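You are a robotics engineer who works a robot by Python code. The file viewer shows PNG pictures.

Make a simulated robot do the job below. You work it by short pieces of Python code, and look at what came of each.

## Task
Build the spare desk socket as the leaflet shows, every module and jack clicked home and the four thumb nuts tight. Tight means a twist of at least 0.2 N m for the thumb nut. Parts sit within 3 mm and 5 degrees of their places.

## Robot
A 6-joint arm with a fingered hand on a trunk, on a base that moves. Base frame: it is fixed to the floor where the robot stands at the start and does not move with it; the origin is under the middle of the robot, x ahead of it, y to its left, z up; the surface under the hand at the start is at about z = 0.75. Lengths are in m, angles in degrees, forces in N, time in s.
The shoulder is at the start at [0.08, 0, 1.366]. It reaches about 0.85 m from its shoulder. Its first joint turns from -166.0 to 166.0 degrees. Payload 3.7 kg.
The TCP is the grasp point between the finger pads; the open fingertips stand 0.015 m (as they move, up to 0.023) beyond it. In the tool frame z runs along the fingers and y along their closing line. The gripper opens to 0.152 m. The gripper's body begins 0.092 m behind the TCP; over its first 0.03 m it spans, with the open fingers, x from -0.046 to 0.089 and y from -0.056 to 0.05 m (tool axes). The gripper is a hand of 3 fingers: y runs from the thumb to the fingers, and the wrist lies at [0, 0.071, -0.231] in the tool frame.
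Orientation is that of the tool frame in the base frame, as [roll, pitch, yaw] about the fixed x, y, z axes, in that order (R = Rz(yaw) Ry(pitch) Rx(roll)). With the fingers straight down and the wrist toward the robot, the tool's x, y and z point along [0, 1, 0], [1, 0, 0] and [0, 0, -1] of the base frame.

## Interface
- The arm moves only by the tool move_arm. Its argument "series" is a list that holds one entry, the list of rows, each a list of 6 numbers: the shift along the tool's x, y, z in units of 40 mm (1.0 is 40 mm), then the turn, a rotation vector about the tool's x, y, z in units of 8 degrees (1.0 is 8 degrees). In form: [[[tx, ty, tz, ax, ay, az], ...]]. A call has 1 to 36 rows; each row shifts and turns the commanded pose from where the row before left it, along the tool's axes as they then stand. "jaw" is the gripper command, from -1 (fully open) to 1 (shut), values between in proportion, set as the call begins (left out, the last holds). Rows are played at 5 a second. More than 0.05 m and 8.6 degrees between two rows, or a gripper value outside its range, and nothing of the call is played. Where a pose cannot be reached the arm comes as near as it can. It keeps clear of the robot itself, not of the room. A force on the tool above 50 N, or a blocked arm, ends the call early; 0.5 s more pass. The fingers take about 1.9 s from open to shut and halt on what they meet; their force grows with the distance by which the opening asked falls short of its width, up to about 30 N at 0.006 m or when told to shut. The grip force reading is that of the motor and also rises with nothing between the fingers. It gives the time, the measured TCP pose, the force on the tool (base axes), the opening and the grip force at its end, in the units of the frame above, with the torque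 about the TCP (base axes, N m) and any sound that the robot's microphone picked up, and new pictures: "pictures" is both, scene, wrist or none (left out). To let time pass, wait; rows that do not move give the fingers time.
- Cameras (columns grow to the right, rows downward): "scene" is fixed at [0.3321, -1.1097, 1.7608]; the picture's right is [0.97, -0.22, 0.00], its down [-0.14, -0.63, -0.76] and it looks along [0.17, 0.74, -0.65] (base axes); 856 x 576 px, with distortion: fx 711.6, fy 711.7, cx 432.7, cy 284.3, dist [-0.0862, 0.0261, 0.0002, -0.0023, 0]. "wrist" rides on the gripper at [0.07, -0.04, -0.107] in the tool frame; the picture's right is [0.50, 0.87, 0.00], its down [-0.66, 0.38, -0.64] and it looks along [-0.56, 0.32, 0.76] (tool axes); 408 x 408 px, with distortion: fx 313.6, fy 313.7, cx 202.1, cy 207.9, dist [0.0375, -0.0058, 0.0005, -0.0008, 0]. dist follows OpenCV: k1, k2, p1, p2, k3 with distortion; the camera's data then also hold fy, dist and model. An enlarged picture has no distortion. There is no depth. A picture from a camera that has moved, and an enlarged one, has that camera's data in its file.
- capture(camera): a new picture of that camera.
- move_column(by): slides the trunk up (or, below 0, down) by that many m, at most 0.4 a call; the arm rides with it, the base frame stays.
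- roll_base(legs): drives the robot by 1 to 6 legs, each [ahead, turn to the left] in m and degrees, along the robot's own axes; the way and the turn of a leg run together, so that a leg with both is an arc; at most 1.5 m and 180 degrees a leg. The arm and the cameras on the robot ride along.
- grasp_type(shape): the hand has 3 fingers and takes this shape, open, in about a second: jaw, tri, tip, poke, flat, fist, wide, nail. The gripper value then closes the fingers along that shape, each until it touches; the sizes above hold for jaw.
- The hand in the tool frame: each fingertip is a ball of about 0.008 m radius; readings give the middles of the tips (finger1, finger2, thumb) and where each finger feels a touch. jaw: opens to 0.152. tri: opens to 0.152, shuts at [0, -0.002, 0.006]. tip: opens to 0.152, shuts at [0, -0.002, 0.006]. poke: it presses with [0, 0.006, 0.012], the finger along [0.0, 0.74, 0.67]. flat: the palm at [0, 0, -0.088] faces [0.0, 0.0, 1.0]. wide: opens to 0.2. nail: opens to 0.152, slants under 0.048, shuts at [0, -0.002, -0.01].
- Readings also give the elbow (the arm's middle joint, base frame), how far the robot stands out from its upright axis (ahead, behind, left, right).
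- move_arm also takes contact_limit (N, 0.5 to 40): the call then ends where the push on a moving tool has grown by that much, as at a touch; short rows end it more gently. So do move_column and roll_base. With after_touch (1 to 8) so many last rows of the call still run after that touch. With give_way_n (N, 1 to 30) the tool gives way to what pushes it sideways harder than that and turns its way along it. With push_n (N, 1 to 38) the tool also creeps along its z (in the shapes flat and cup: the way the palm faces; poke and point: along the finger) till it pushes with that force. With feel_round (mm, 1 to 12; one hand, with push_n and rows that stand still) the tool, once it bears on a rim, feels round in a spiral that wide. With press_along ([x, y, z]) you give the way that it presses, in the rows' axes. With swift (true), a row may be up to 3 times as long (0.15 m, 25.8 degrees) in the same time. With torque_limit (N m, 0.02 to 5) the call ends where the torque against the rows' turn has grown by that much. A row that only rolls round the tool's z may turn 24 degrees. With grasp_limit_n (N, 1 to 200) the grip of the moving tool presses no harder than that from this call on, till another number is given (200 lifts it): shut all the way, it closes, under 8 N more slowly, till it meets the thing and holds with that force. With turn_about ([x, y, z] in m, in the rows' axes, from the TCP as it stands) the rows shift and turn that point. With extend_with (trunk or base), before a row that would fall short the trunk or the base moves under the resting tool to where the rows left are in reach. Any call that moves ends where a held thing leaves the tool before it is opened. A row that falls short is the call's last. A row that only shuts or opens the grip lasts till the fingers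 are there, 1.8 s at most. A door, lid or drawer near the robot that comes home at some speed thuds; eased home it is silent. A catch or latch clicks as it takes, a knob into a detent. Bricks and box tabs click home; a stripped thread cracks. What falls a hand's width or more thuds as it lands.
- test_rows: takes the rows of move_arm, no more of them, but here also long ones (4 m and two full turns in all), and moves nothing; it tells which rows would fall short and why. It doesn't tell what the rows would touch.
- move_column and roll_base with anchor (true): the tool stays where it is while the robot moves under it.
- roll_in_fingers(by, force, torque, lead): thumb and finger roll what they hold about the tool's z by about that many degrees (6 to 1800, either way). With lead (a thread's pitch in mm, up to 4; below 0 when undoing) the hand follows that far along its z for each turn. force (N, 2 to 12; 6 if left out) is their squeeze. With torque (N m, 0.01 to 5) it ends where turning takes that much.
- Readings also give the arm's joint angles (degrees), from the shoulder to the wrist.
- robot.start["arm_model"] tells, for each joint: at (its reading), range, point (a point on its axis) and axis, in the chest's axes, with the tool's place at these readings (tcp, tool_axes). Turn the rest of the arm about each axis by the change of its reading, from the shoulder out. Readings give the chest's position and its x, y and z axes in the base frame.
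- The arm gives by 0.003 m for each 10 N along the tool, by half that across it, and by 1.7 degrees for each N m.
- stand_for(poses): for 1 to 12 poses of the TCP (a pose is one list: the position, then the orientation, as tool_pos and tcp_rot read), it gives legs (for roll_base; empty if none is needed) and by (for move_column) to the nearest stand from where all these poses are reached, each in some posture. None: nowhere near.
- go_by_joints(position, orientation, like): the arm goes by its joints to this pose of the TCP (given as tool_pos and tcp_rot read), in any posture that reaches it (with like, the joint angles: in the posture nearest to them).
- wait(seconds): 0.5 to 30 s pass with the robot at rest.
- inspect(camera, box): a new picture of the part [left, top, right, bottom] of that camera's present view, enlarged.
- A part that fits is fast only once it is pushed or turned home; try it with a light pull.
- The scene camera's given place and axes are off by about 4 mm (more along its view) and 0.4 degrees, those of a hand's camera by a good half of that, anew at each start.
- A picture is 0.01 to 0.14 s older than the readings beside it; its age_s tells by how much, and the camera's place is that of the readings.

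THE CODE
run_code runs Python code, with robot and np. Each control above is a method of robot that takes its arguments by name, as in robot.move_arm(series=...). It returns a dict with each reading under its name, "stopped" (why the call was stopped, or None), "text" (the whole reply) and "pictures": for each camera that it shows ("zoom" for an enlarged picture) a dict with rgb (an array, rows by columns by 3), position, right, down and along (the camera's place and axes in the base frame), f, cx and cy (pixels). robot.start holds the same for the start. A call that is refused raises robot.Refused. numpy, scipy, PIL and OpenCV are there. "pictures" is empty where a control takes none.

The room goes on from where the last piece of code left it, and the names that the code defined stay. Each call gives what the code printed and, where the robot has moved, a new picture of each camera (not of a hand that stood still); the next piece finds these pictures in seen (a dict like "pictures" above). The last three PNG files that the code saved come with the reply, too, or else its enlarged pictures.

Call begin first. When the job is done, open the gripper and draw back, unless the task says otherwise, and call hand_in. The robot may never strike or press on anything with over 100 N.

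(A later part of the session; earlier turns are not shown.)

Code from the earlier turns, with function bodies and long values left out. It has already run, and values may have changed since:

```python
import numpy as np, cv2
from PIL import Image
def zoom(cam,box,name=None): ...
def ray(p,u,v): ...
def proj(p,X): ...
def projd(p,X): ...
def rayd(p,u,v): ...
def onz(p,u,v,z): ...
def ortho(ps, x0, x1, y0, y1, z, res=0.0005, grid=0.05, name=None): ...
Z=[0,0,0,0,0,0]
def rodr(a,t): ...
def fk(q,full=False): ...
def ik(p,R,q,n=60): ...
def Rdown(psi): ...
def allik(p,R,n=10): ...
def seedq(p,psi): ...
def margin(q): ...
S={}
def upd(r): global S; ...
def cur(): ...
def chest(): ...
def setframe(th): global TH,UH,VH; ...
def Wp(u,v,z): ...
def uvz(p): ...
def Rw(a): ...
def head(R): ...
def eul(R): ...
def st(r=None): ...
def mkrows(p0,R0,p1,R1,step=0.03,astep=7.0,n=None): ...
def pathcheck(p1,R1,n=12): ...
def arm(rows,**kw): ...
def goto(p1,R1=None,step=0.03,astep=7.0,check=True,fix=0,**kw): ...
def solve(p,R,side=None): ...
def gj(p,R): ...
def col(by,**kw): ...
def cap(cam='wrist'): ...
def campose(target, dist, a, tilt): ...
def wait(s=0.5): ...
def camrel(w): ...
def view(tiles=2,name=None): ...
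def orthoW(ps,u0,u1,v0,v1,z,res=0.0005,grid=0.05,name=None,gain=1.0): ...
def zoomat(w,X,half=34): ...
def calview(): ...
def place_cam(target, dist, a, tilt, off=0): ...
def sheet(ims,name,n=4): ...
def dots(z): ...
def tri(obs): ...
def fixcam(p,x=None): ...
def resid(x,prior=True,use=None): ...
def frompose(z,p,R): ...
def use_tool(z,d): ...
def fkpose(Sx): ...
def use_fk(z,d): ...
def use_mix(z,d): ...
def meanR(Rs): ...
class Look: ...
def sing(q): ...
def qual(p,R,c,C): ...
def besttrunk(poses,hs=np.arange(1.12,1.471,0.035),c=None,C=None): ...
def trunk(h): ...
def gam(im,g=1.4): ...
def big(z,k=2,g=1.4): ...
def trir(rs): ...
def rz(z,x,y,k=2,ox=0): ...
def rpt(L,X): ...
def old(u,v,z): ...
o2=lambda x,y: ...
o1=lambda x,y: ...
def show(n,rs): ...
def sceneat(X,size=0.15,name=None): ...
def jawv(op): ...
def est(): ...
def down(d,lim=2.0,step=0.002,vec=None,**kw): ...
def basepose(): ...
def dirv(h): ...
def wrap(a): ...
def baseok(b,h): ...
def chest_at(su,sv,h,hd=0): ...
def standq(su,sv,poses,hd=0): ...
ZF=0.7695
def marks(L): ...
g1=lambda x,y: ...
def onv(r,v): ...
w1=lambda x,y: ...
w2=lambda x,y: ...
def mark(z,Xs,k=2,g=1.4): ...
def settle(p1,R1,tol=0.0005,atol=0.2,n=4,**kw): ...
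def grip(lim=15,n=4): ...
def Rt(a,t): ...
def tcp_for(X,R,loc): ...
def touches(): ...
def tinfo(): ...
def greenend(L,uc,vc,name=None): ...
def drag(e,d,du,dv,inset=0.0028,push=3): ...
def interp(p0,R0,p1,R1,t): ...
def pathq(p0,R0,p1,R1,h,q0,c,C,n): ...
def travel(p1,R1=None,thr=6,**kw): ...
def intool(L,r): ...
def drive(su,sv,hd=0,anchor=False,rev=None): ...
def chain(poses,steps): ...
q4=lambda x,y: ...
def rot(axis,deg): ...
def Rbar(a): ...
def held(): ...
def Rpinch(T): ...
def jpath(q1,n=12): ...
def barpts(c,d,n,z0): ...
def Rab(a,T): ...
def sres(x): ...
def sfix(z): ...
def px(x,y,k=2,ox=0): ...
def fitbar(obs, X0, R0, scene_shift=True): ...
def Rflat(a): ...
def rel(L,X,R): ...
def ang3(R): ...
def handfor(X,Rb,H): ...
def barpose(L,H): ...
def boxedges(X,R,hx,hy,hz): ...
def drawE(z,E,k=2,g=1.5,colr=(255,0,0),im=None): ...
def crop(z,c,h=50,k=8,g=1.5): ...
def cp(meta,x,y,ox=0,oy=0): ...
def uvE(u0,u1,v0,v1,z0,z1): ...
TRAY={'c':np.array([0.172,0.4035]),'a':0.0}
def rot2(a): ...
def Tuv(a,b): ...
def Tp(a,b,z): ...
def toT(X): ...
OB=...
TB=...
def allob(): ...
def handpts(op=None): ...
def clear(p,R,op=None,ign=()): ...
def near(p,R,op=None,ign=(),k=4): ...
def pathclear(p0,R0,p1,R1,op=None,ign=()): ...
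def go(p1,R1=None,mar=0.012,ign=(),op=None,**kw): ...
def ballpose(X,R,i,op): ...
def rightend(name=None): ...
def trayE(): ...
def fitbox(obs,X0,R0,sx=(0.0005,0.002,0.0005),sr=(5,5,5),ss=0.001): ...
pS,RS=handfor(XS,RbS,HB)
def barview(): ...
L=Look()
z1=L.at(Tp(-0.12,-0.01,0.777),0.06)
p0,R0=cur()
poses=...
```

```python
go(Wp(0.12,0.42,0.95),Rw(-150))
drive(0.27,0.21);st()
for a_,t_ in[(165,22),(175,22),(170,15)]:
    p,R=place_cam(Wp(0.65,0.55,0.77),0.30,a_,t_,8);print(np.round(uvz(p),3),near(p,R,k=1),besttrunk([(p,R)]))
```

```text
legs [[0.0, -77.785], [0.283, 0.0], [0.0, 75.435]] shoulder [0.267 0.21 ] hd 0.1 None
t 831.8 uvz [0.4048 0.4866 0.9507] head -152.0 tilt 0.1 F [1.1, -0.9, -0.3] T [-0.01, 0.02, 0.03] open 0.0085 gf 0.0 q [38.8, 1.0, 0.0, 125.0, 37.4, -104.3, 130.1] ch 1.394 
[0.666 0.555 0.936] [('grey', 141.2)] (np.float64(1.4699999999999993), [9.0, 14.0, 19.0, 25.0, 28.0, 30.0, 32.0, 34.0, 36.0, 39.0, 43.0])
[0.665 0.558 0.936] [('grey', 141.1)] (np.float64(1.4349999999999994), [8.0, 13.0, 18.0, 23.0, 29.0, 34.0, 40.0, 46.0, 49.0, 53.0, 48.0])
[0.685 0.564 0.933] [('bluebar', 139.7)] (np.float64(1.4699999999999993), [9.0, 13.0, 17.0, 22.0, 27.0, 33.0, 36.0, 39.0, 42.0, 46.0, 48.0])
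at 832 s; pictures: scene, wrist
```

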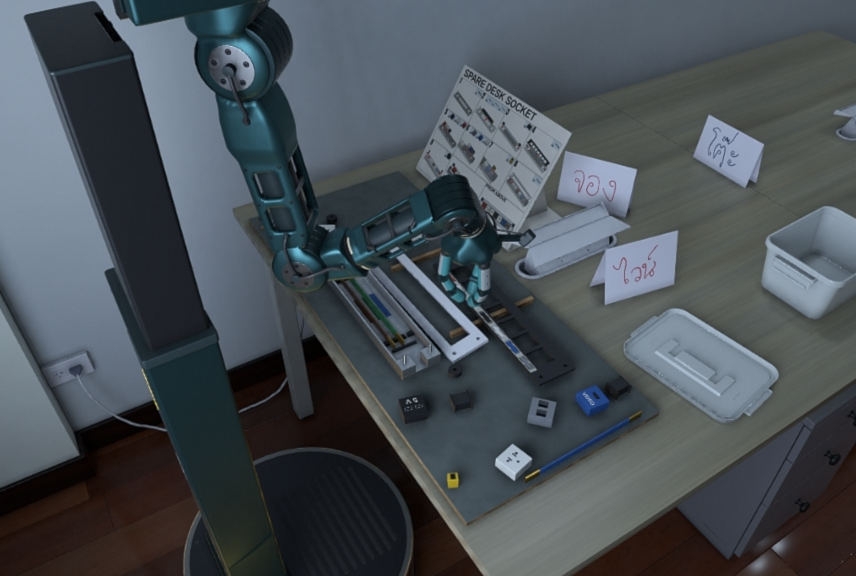

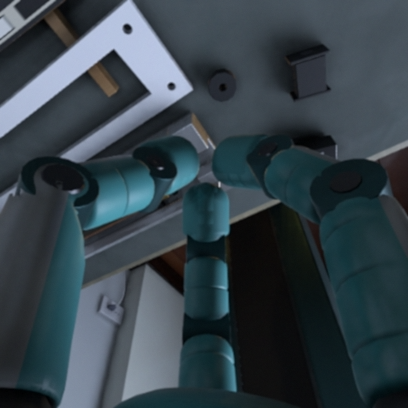

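```python
arm([Z]*2,jaw=jawv(0.11))
p,R=place_cam(Wp(0.655,0.555,0.77),0.31,170,22,15)
go(p,R);L1=Look();st()
o=L1.ortho(0.53,0.72,0.39,0.73,0.7745,0.0003,'a.png',0.02)
```

```text
t 836.5 uvz [0.6386 0.55   0.9485] head 172.3 tilt 22.0 F [0.09, -0.07, -0.03] T [0.03, 0.01, -0.02] open 0.1075 gf 0.1 q [49.6, 13.9, 0.0, 100.6, 20.6, -64.6, 132.8] ch 1.394
at 837 s; pictures: scene, wrist, a.png
```

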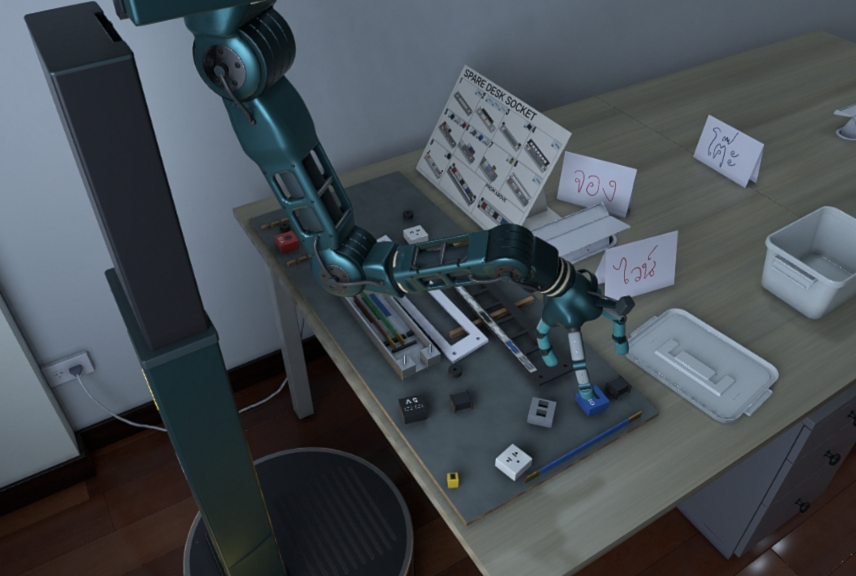

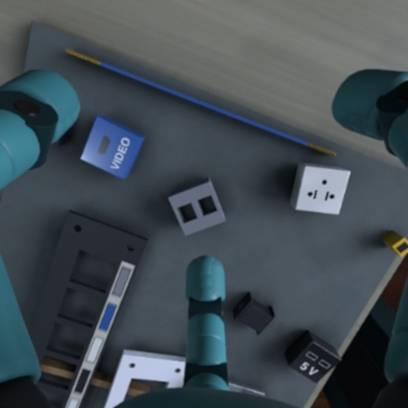

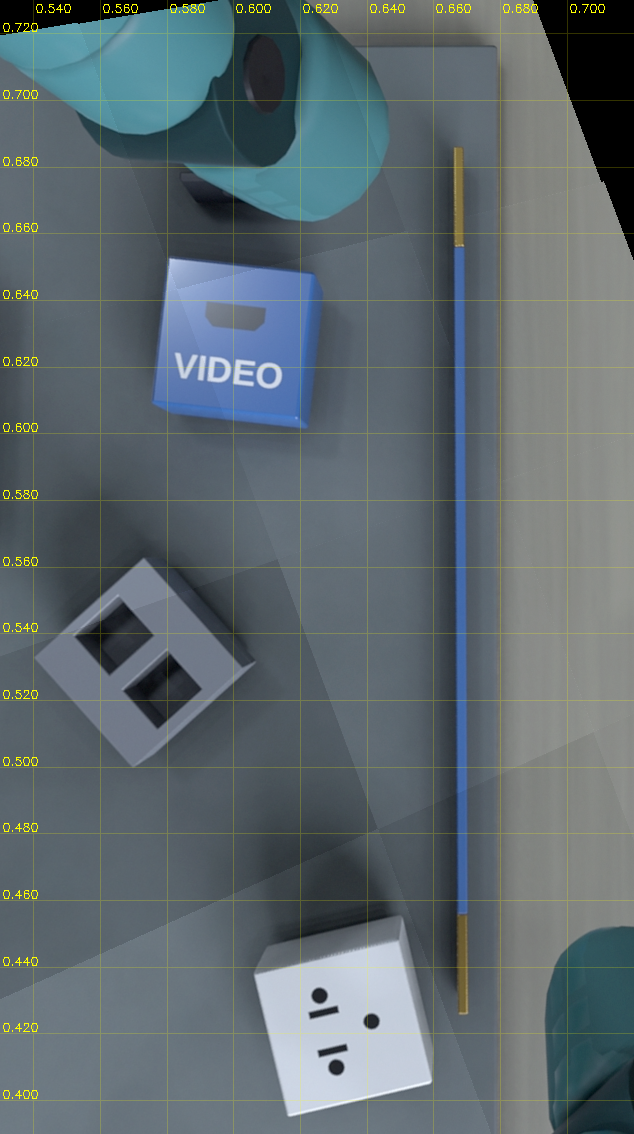

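```python
OB['bluebar']=(0.6682,0.5557,0.33,0.0015,0.13,0.7745)
Rg=Rw(150.3);pg=Wp(0.6682+0.003,0.5557,0.7785)
arm([Z]*3,jaw=jawv(0.026))
go(pg+[0,0,0.06],Rg);go(pg+[0,0,0.022],Rg,step=0.015,mar=0.004)
L=settle(pg+[0,0,0.018],Rg,n=3,contact_limit=2);st();print(S['fingertips'],near(L.p,L.R))
E=boxedges(Wp(0.6682,0.5557,0.7675),Rflat(90.33),0.13,0.0015,0.007)
z1=L.at(Wp(0.6682,0.5557,0.77),0.09);zs=sfix(sceneat(Wp(0.6682,0.5557,0.77),0.2))
Image.fromarray(drawE(z1,E)).save('a.png');Image.fromarray(drawE(zs,E,2)[:,:1700]).save('b.png')
```

```text
settle 2 err uvz mm [-1.1 -0.7 -1. ] rot [ 0.28 -0.12  0.15]
t 844.1 uvz [0.6725 0.5562 0.7984] head 150.2 tilt 0.4 F [-0.3, -0.31, -0.17] T [-0.03, -0.01, -0.02] open 0.0248 gf 0.2 q [52.7, 35.6, 0.0, 37.5, 23.5, -37.8, 143.4] ch 1.395 
[[0.018, 0.0109, 0.0068], [-0.0189, 0.0113, 0.0076], [0.0008, -0.0211, 0.0066]] [('bluebar', 11.6), ('mat', 20.2), ('table', 30.7), ('grey', 39.2)]
at 844 s; pictures: scene, wrist, a.png, b.png
```

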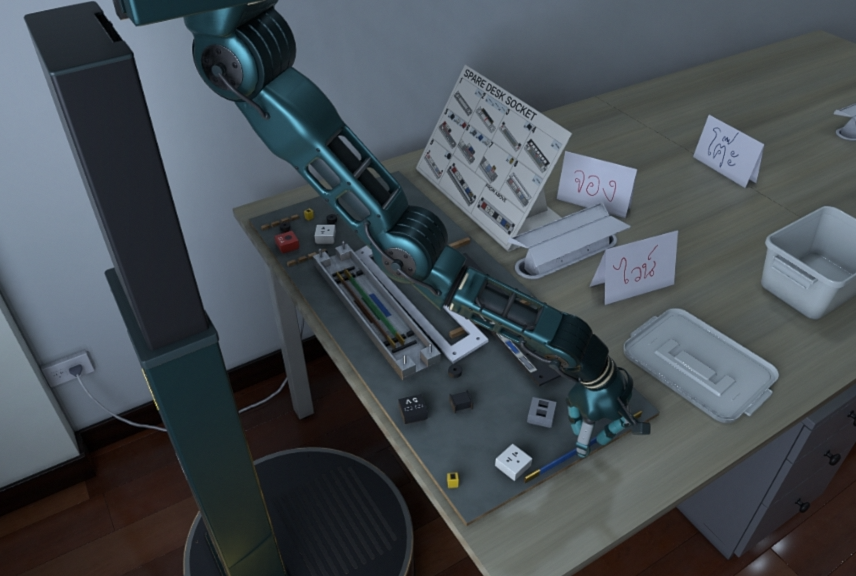

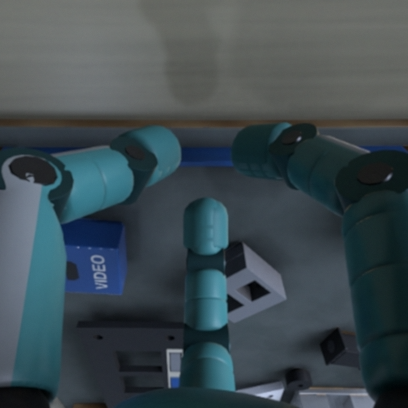

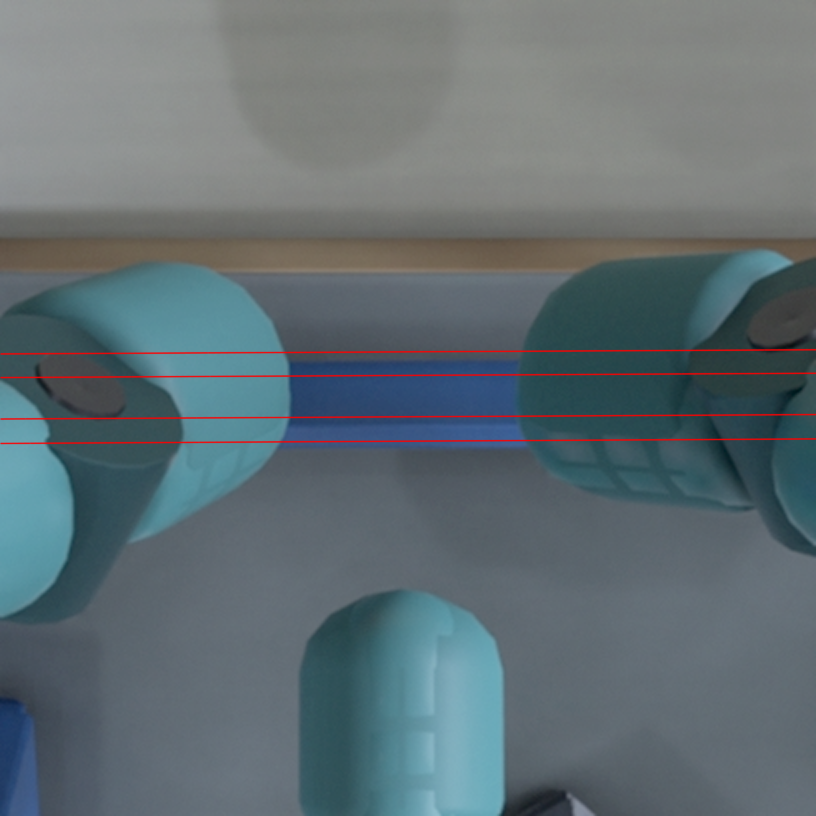

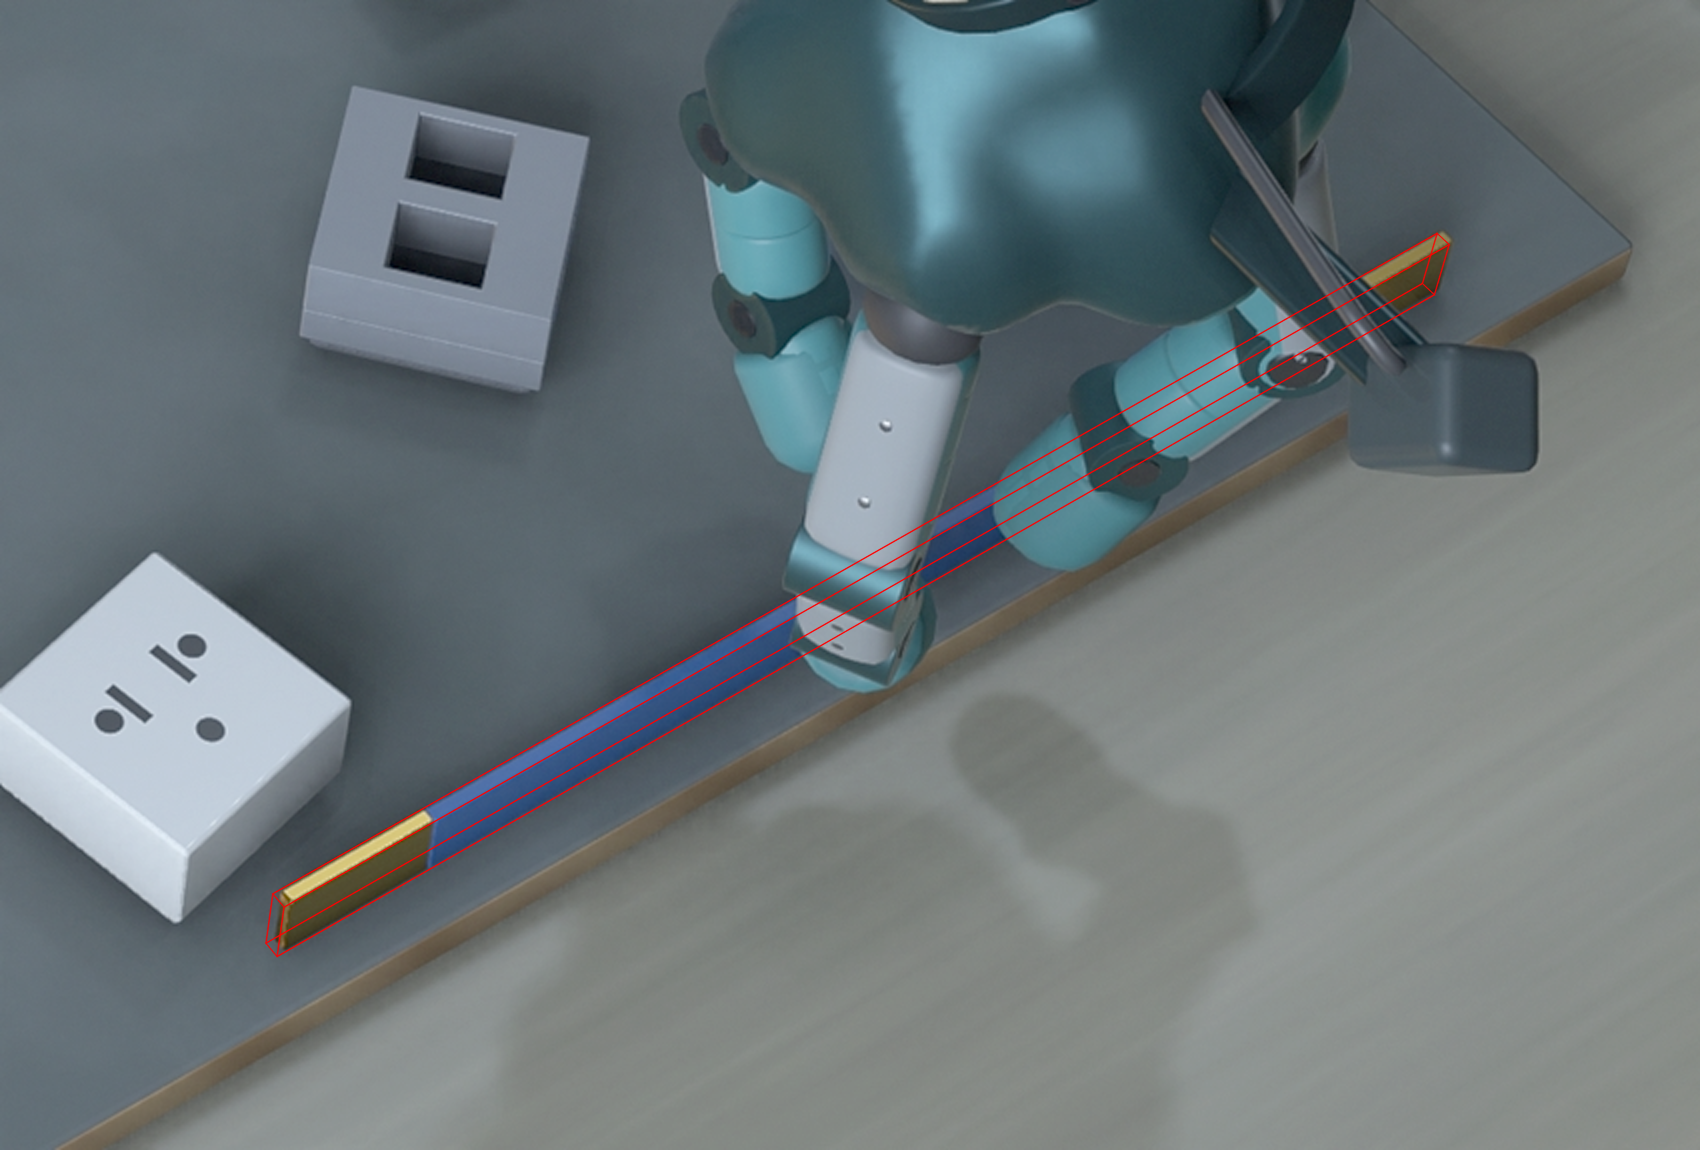

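```python
pg=Wp(0.6706,0.5557,0.7783)
arm(mkrows(L.p,L.R,pg,Rg,n=7)+[Z],contact_limit=1.5);st()
L=Look();print(np.round(uvz(L.p-pg)*1000,1),near(L.p,L.R))
z1=L.at(Wp(0.6682,0.5557,0.77),0.07)
Image.fromarray(drawE(z1,E)).save('a.png')
```

```text
t 846.1 uvz [0.6691 0.5542 0.7779] head 150.5 tilt 0.3 F [0.5, 0.7, 0.5] T [0.0, -0.01, 0.01] open 0.0248 gf 0.1 q [52.6, 39.8, 0.0, 24.1, 29.9, -29.9, 135.5] ch 1.395 
[-1.2 -0.7 -0.6] [('mat', 0.4), ('bluebar', 0.9), ('table', 10.9), ('grey', 27.7)]
at 847 s; pictures: scene, wrist, a.png
```

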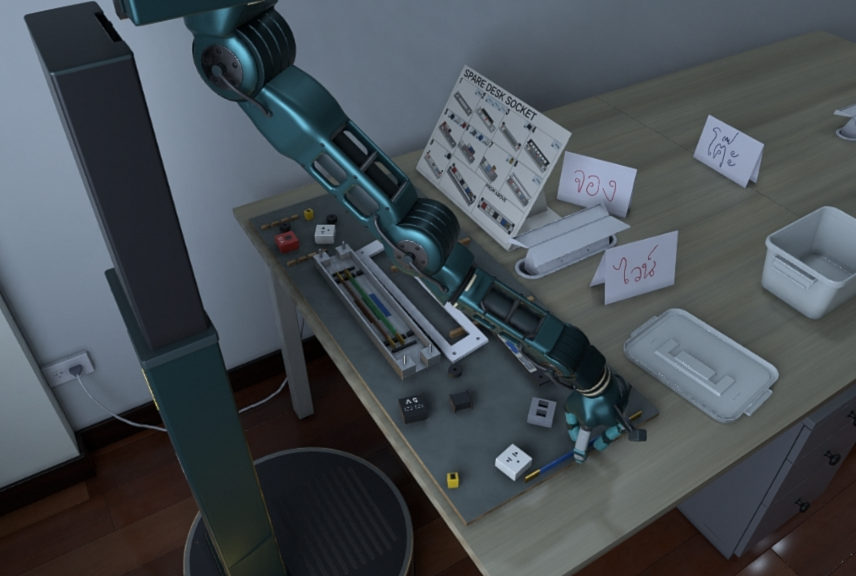

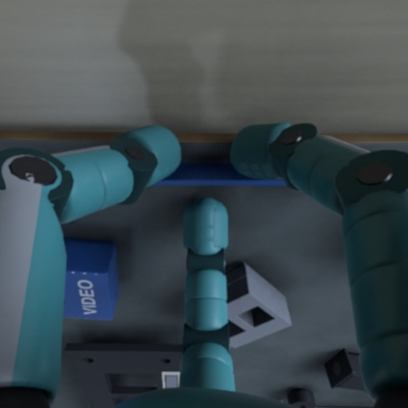

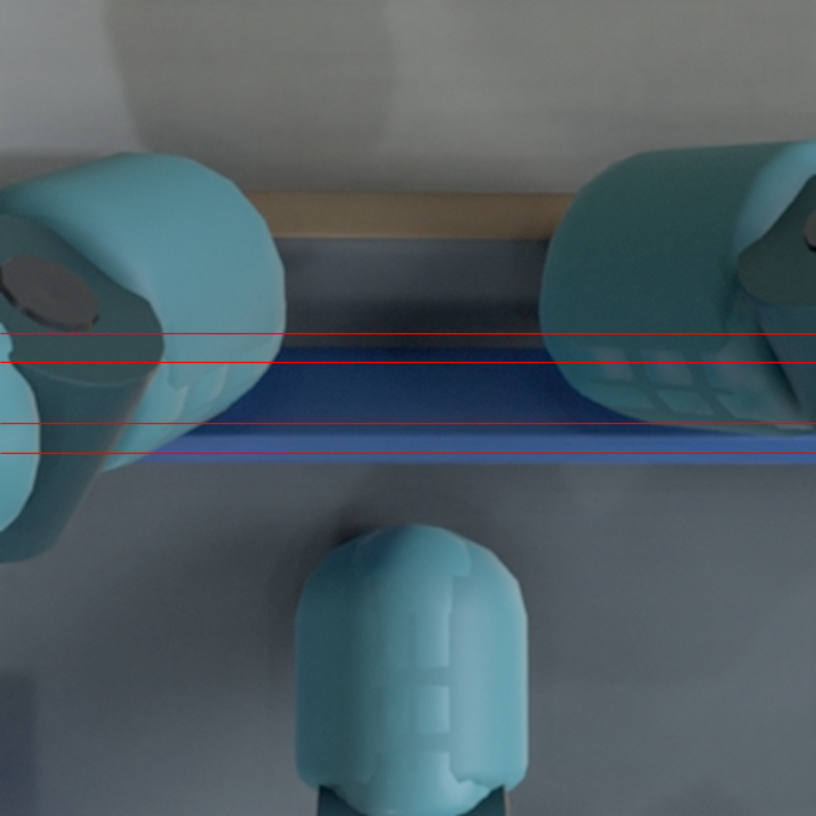

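```python
arm(mkrows(L.p,L.R,pg-UH*0.0005,Rg,n=1)+[Z,Z]);p,R=est();print(np.round(uvz(p-pg)*1000,1))
grip(12,4)
L=Look();Lg=L
z1=L.at(Wp(0.6682,0.5557,0.77),0.07);zs=sfix(sceneat(Wp(0.6682,0.5557,0.77),0.2))
Image.fromarray(drawE(z1,E)).save('a.png');Image.fromarray(drawE(zs,E,2)[:,:1700]).save('b.png')
```

```text
[-0.4  0.1  0.7]
t 849.4 uvz [0.6704 0.5566 0.7791] head 150.5 tilt 0.2 F [-0.33, 0.02, -0.04] T [0.01, -0.01, 0.0] open 0.0007 gf 12.0 q [52.7, 39.3, 0.0, 25.1, 30.2, -30.0, 135.4] ch 1.395 
   | touch: [[0.0026, 0.0028, 0.0067], [-0.0048, 0.0037, 0.0067], [-0.0004, -0.0032, 0.0063]]
  tips [[0.0053, 0.0046, 0.0045], [-0.0087, 0.0044, 0.0065], [-0.0001, -0.0068, 0.0046]]
at 850 s; pictures: scene, wrist, a.png, b.png
```

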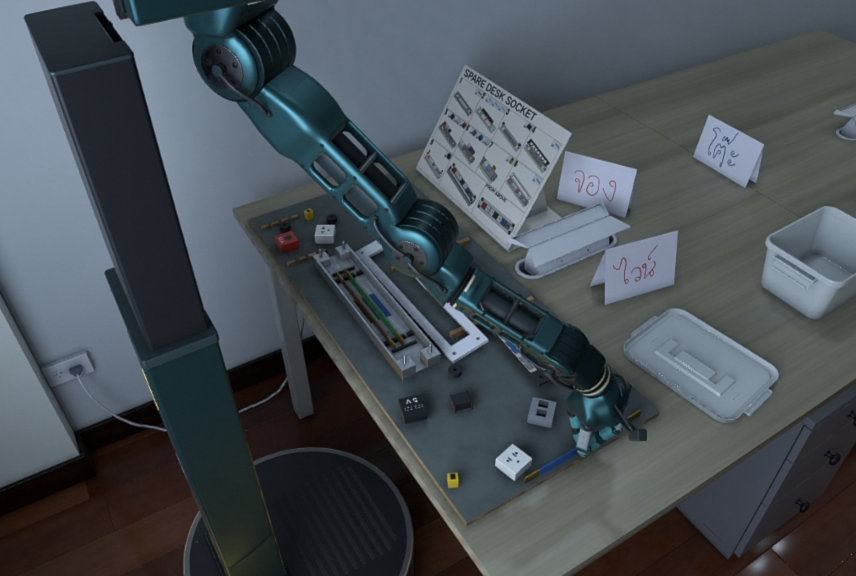

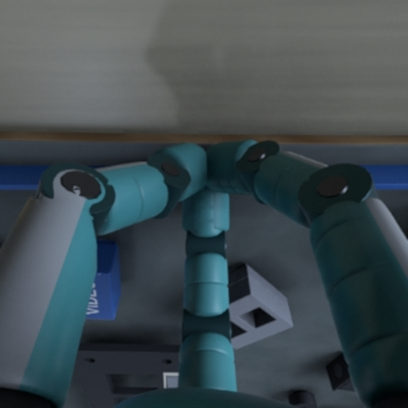

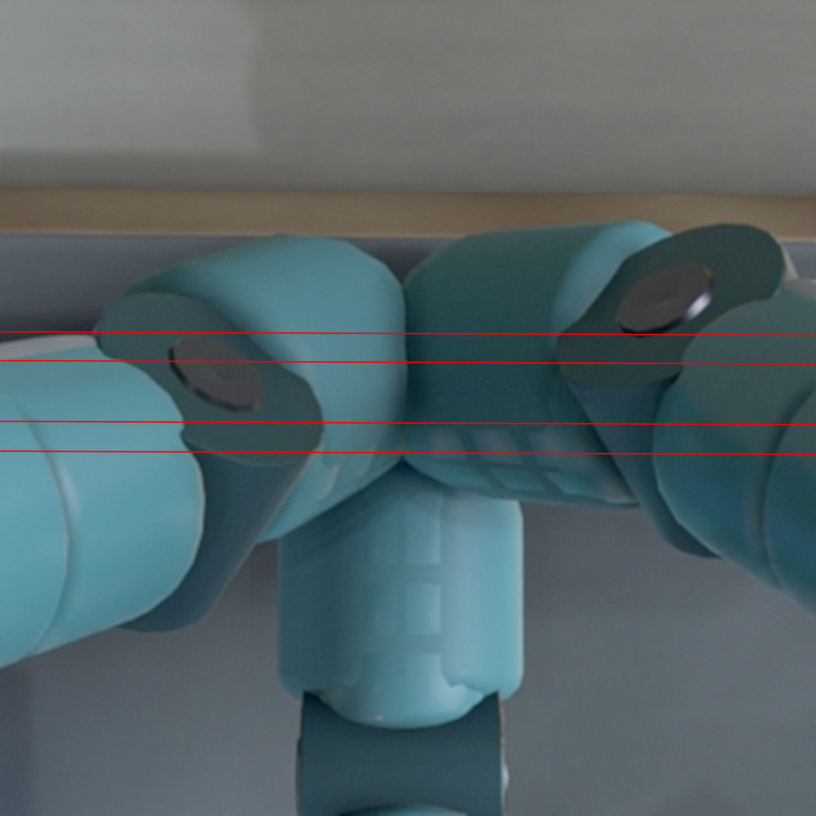

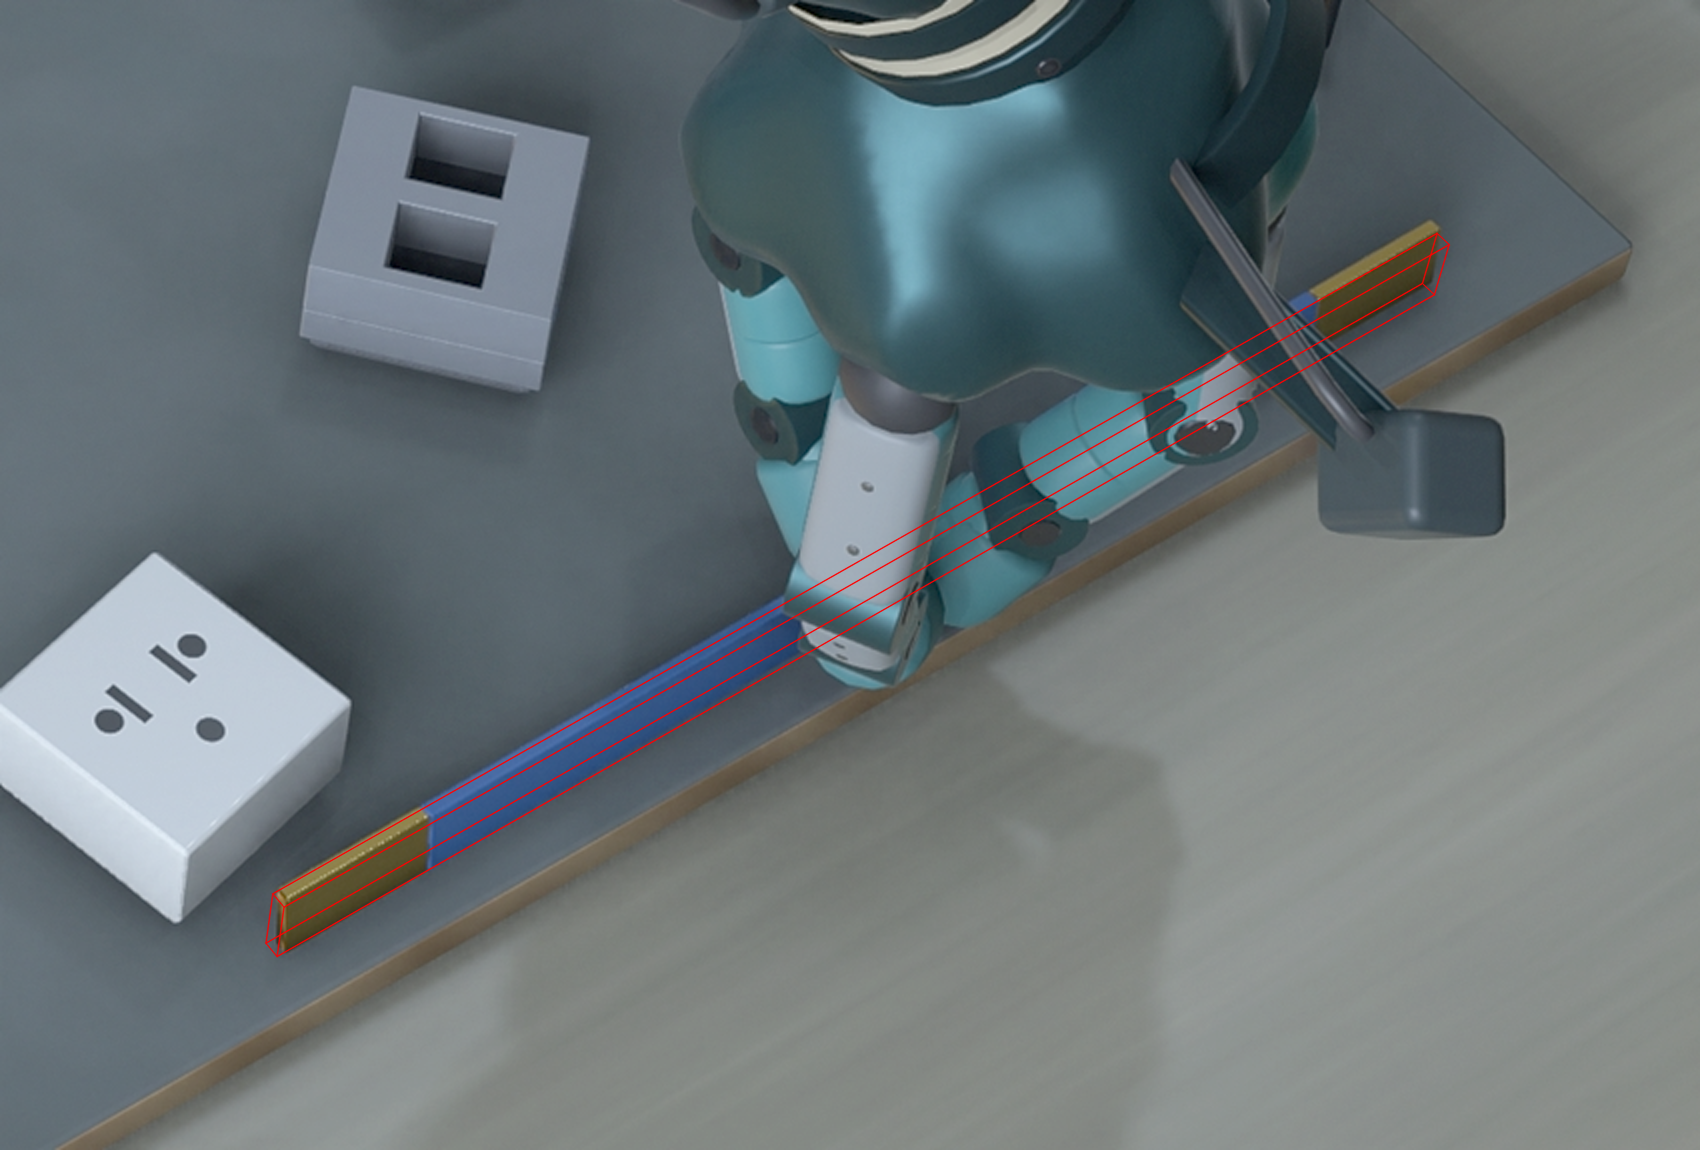

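```python
HB=rel(Lg,Wp(0.6665,0.5560,0.7676),Rflat(90.8)@rot([1,0,0],-4));print(HB[0]);del OB['bluebar']
p0,R0=cur();goto(p0+[0,0,0.012],R0,step=0.003);st()
goto(p0+[0,0,0.04],R0,step=0.008)
L=Look();st();print(S['fingertips'])
Xb,Rb=barpose(L,HB)
E=boxedges(Xb,Rb,0.13,0.0015,0.007)
zs=sfix(sceneat(Xb,0.2));Image.fromarray(drawE(zs,E,2)[:,:1700]).save('b.png')
Image.fromarray(drawE(L.w,E,3)).save('a.png')
```

```text
[-0.00333447  0.00188564  0.01080848]
t 851.2 uvz [0.6683 0.5576 0.791 ] head 150.5 tilt 0.2 F [1.1, -0.4, 0.2] T [0.01, -0.01, -0.01] open 0.0007 gf 11.7 q [52.6, 35.7, 0.0, 35.6, 25.2, -36.0, 141.3] ch 1.395 
   | touch: [-, [-0.0041, 0.0032, 0.007], [-0.0016, -0.003, 0.0065]]
t 852.9 uvz [0.6731 0.5547 0.819 ] head 150.5 tilt 0.2 F [-0.18, 0.33, -0.22] T [-0.01, 0.01, 0.0] open 0.0007 gf 11.8 q [52.9, 32.8, 0.0, 47.6, 21.3, -44.4, 146.4] ch 1.395 
   | touch: [-, [-0.0049, 0.0037, 0.007], [-0.0006, -0.0031, 0.0051]]
[[0.0053, 0.0046, 0.0045], [-0.0087, 0.0044, 0.0065], [-0.0001, -0.0068, 0.0046]]
at 853 s; pictures: scene, wrist, b.png, a.png
```

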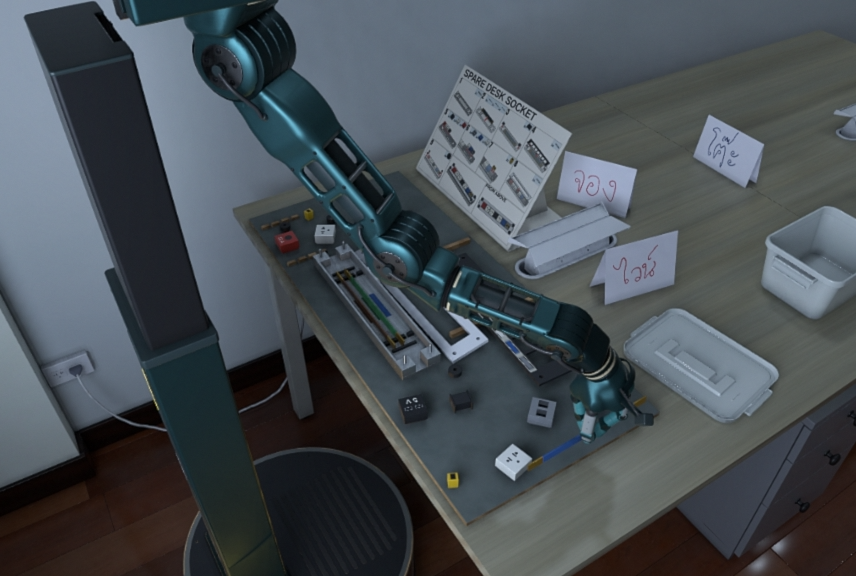

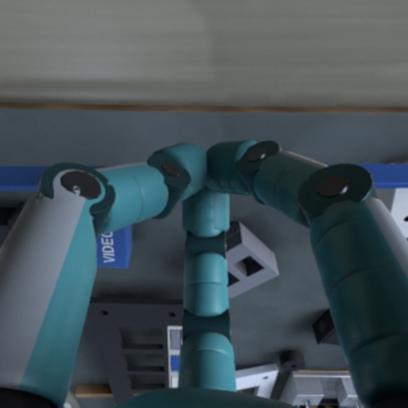

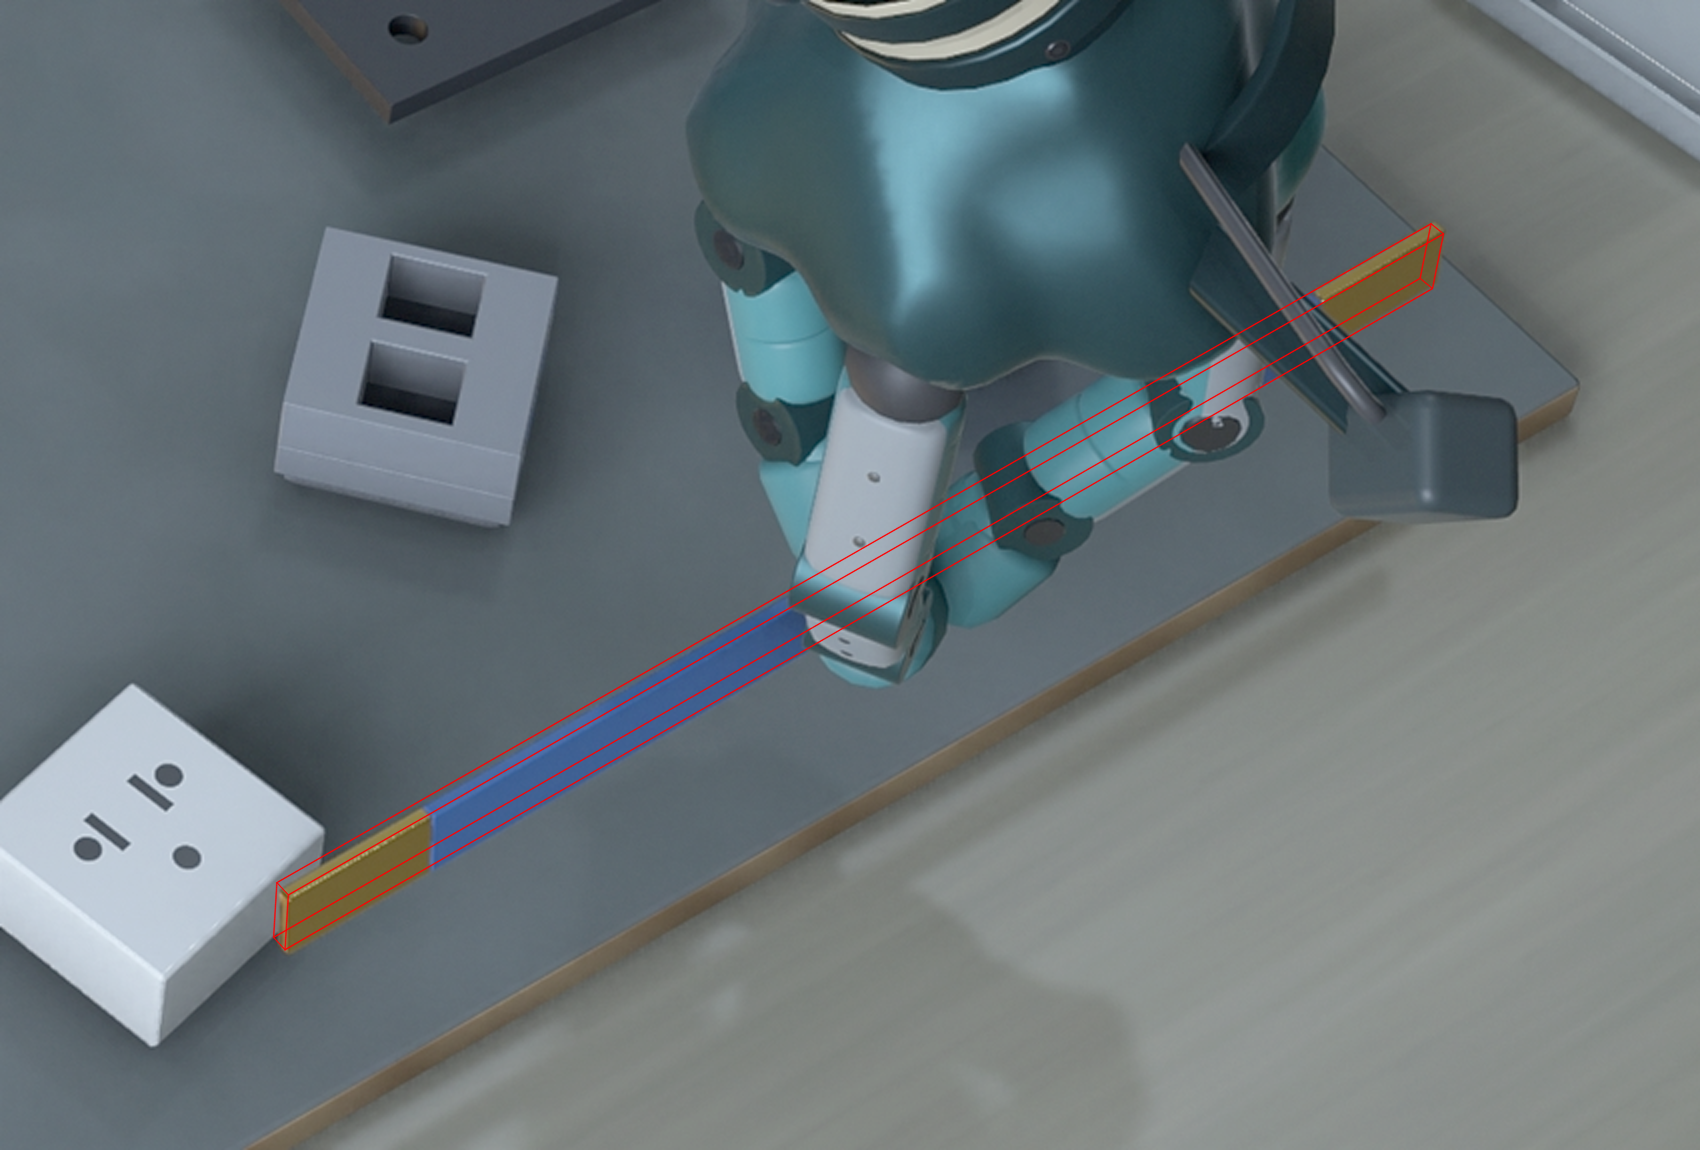

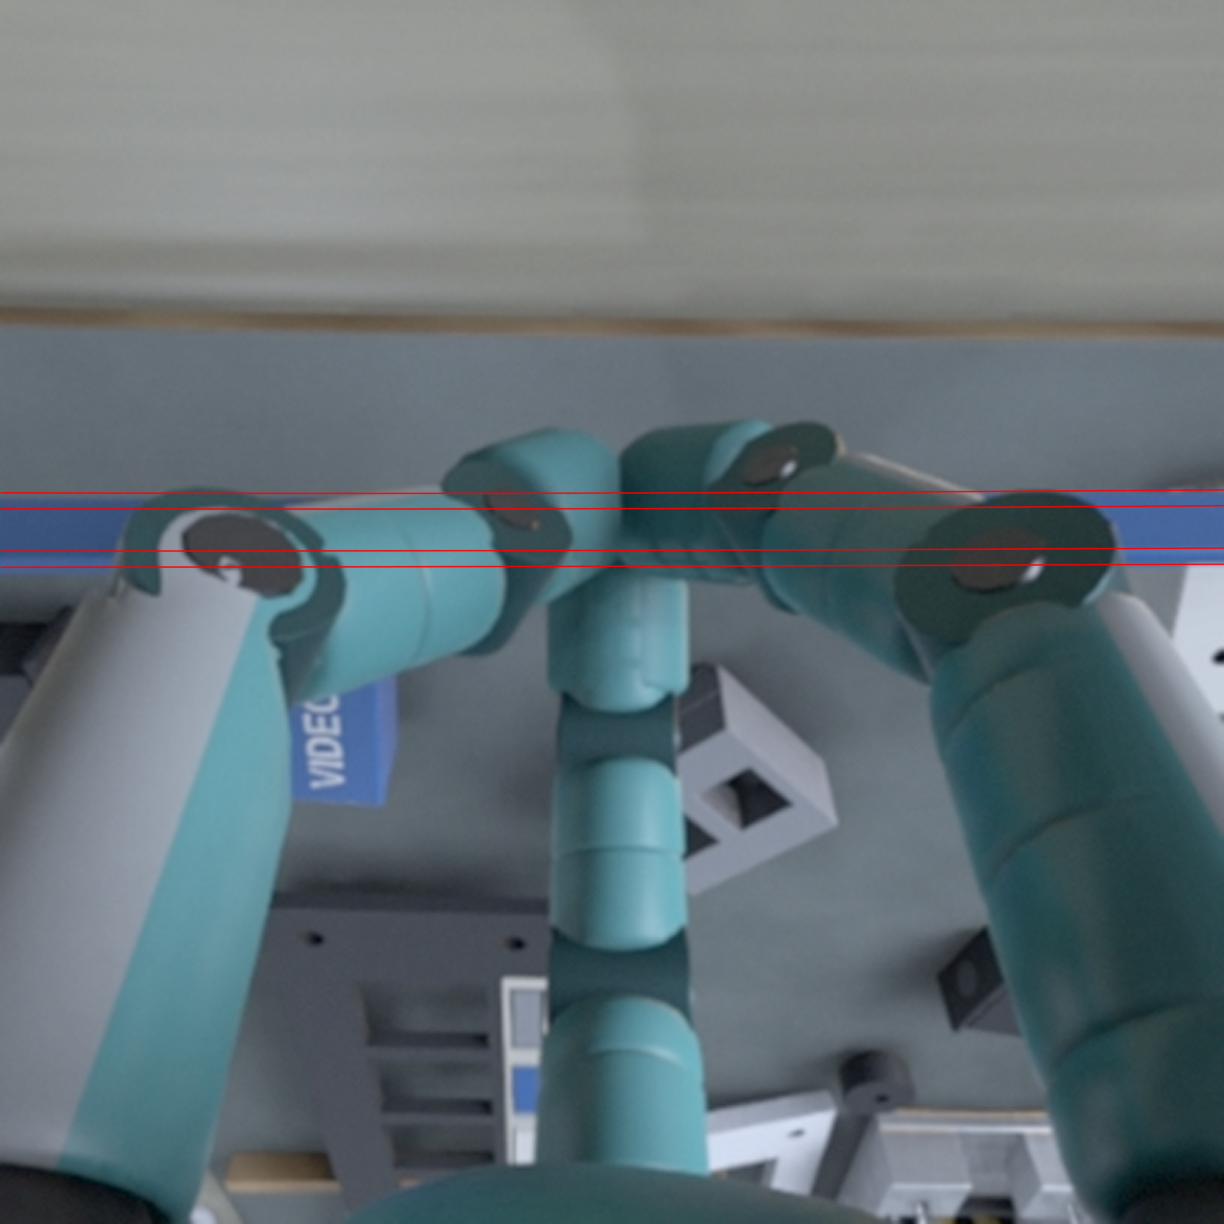

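```python
p0,R0=cur();go(p0+[0,0,0.05]-UH*0.02-VH*0.01,Rw(155),step=0.02)
RbS=Rflat(180+TRAY['a'])@rot([1,0,0],-3);XS=Tp(0,0.018,ZF)+RbS@[0,0,0.007]
pS,RS=handfor(XS,RbS,HB);print(uvz(pS),head(RS))
go(Wp(0.42,0.52,0.89),Rw(195),step=0.025,astep=4);st()
go(pS+[0,0,0.10],RS,step=0.025,astep=4);st()
go(pS+[0,0,0.04],RS,step=0.015);st()
L=Look()
Xb,Rb=barpose(L,HB);E=boxedges(Xb,Rb,0.13,0.0015,0.007)+trayE();print(toT(Xb))
Image.fromarray(drawE(L.w,E,3)).save('a.png')
zs=sfix(sceneat(Xb+Rb@[-0.1,0,0],0.12));zs2=sfix(sceneat(Xb+Rb@[0.1,0,0],0.12))
sheet([drawE(zs,E,1),drawE(zs2,E,1)],'b.png',1)
i1,m1=crop(zs,proj(zs,Xb+Rb@[-0.118,0,0]),60,6);i2,m2=crop(zs2,proj(zs2,Xb+Rb@[0.118,0,0]),60,6)
sheet([i1,i2],'c.png',2)
```

```text
[0.1691278  0.43104676 0.78723205] -120.37622377164851
t 856.7 uvz [0.4217 0.5215 0.8917] head -164.8 tilt 0.2 F [-0.5, 0.0, -0.3] T [-0.04, 0.02, -0.02] open 0.0007 gf 12.2 q [35.6, 1.1, 0.0, 111.1, 30.0, -84.8, 134.2] ch 1.395 
   | touch: [-, [-0.0048, 0.0035, 0.0066], [-0.001, -0.0031, 0.0061]]
t 859.6 uvz [0.1663 0.4313 0.8878] head -120.6 tilt 0.9 F [0.6, 0.3, -0.4] T [-0.01, 0.01, -0.03] open 0.0007 gf 12.1 q [-11.4, -16.7, 0.0, 127.4, 29.0, -82.9, 136.3] ch 1.395 
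   | touch: [-, [-0.0055, 0.0028, 0.0066], [-0.0013, -0.003, 0.0062]]
t 860.9 uvz [0.1697 0.432  0.8271] head -120.1 tilt 1.1 F [-0.3, -0.8, 0.0] T [0.02, 0.01, 0.01] open 0.0007 gf 11.9 q [-10.0, -18.0, 0.0, 115.0, 31.5, -72.0, 127.7] ch 1.395 
   | touch: [-, [-0.0054, 0.0032, 0.0068], [-0.0007, -0.0034, 0.0063]]
[0.00111374 0.01758659 0.81546368]
at 861 s; pictures: scene, wrist, a.png, b.png, c.png
```

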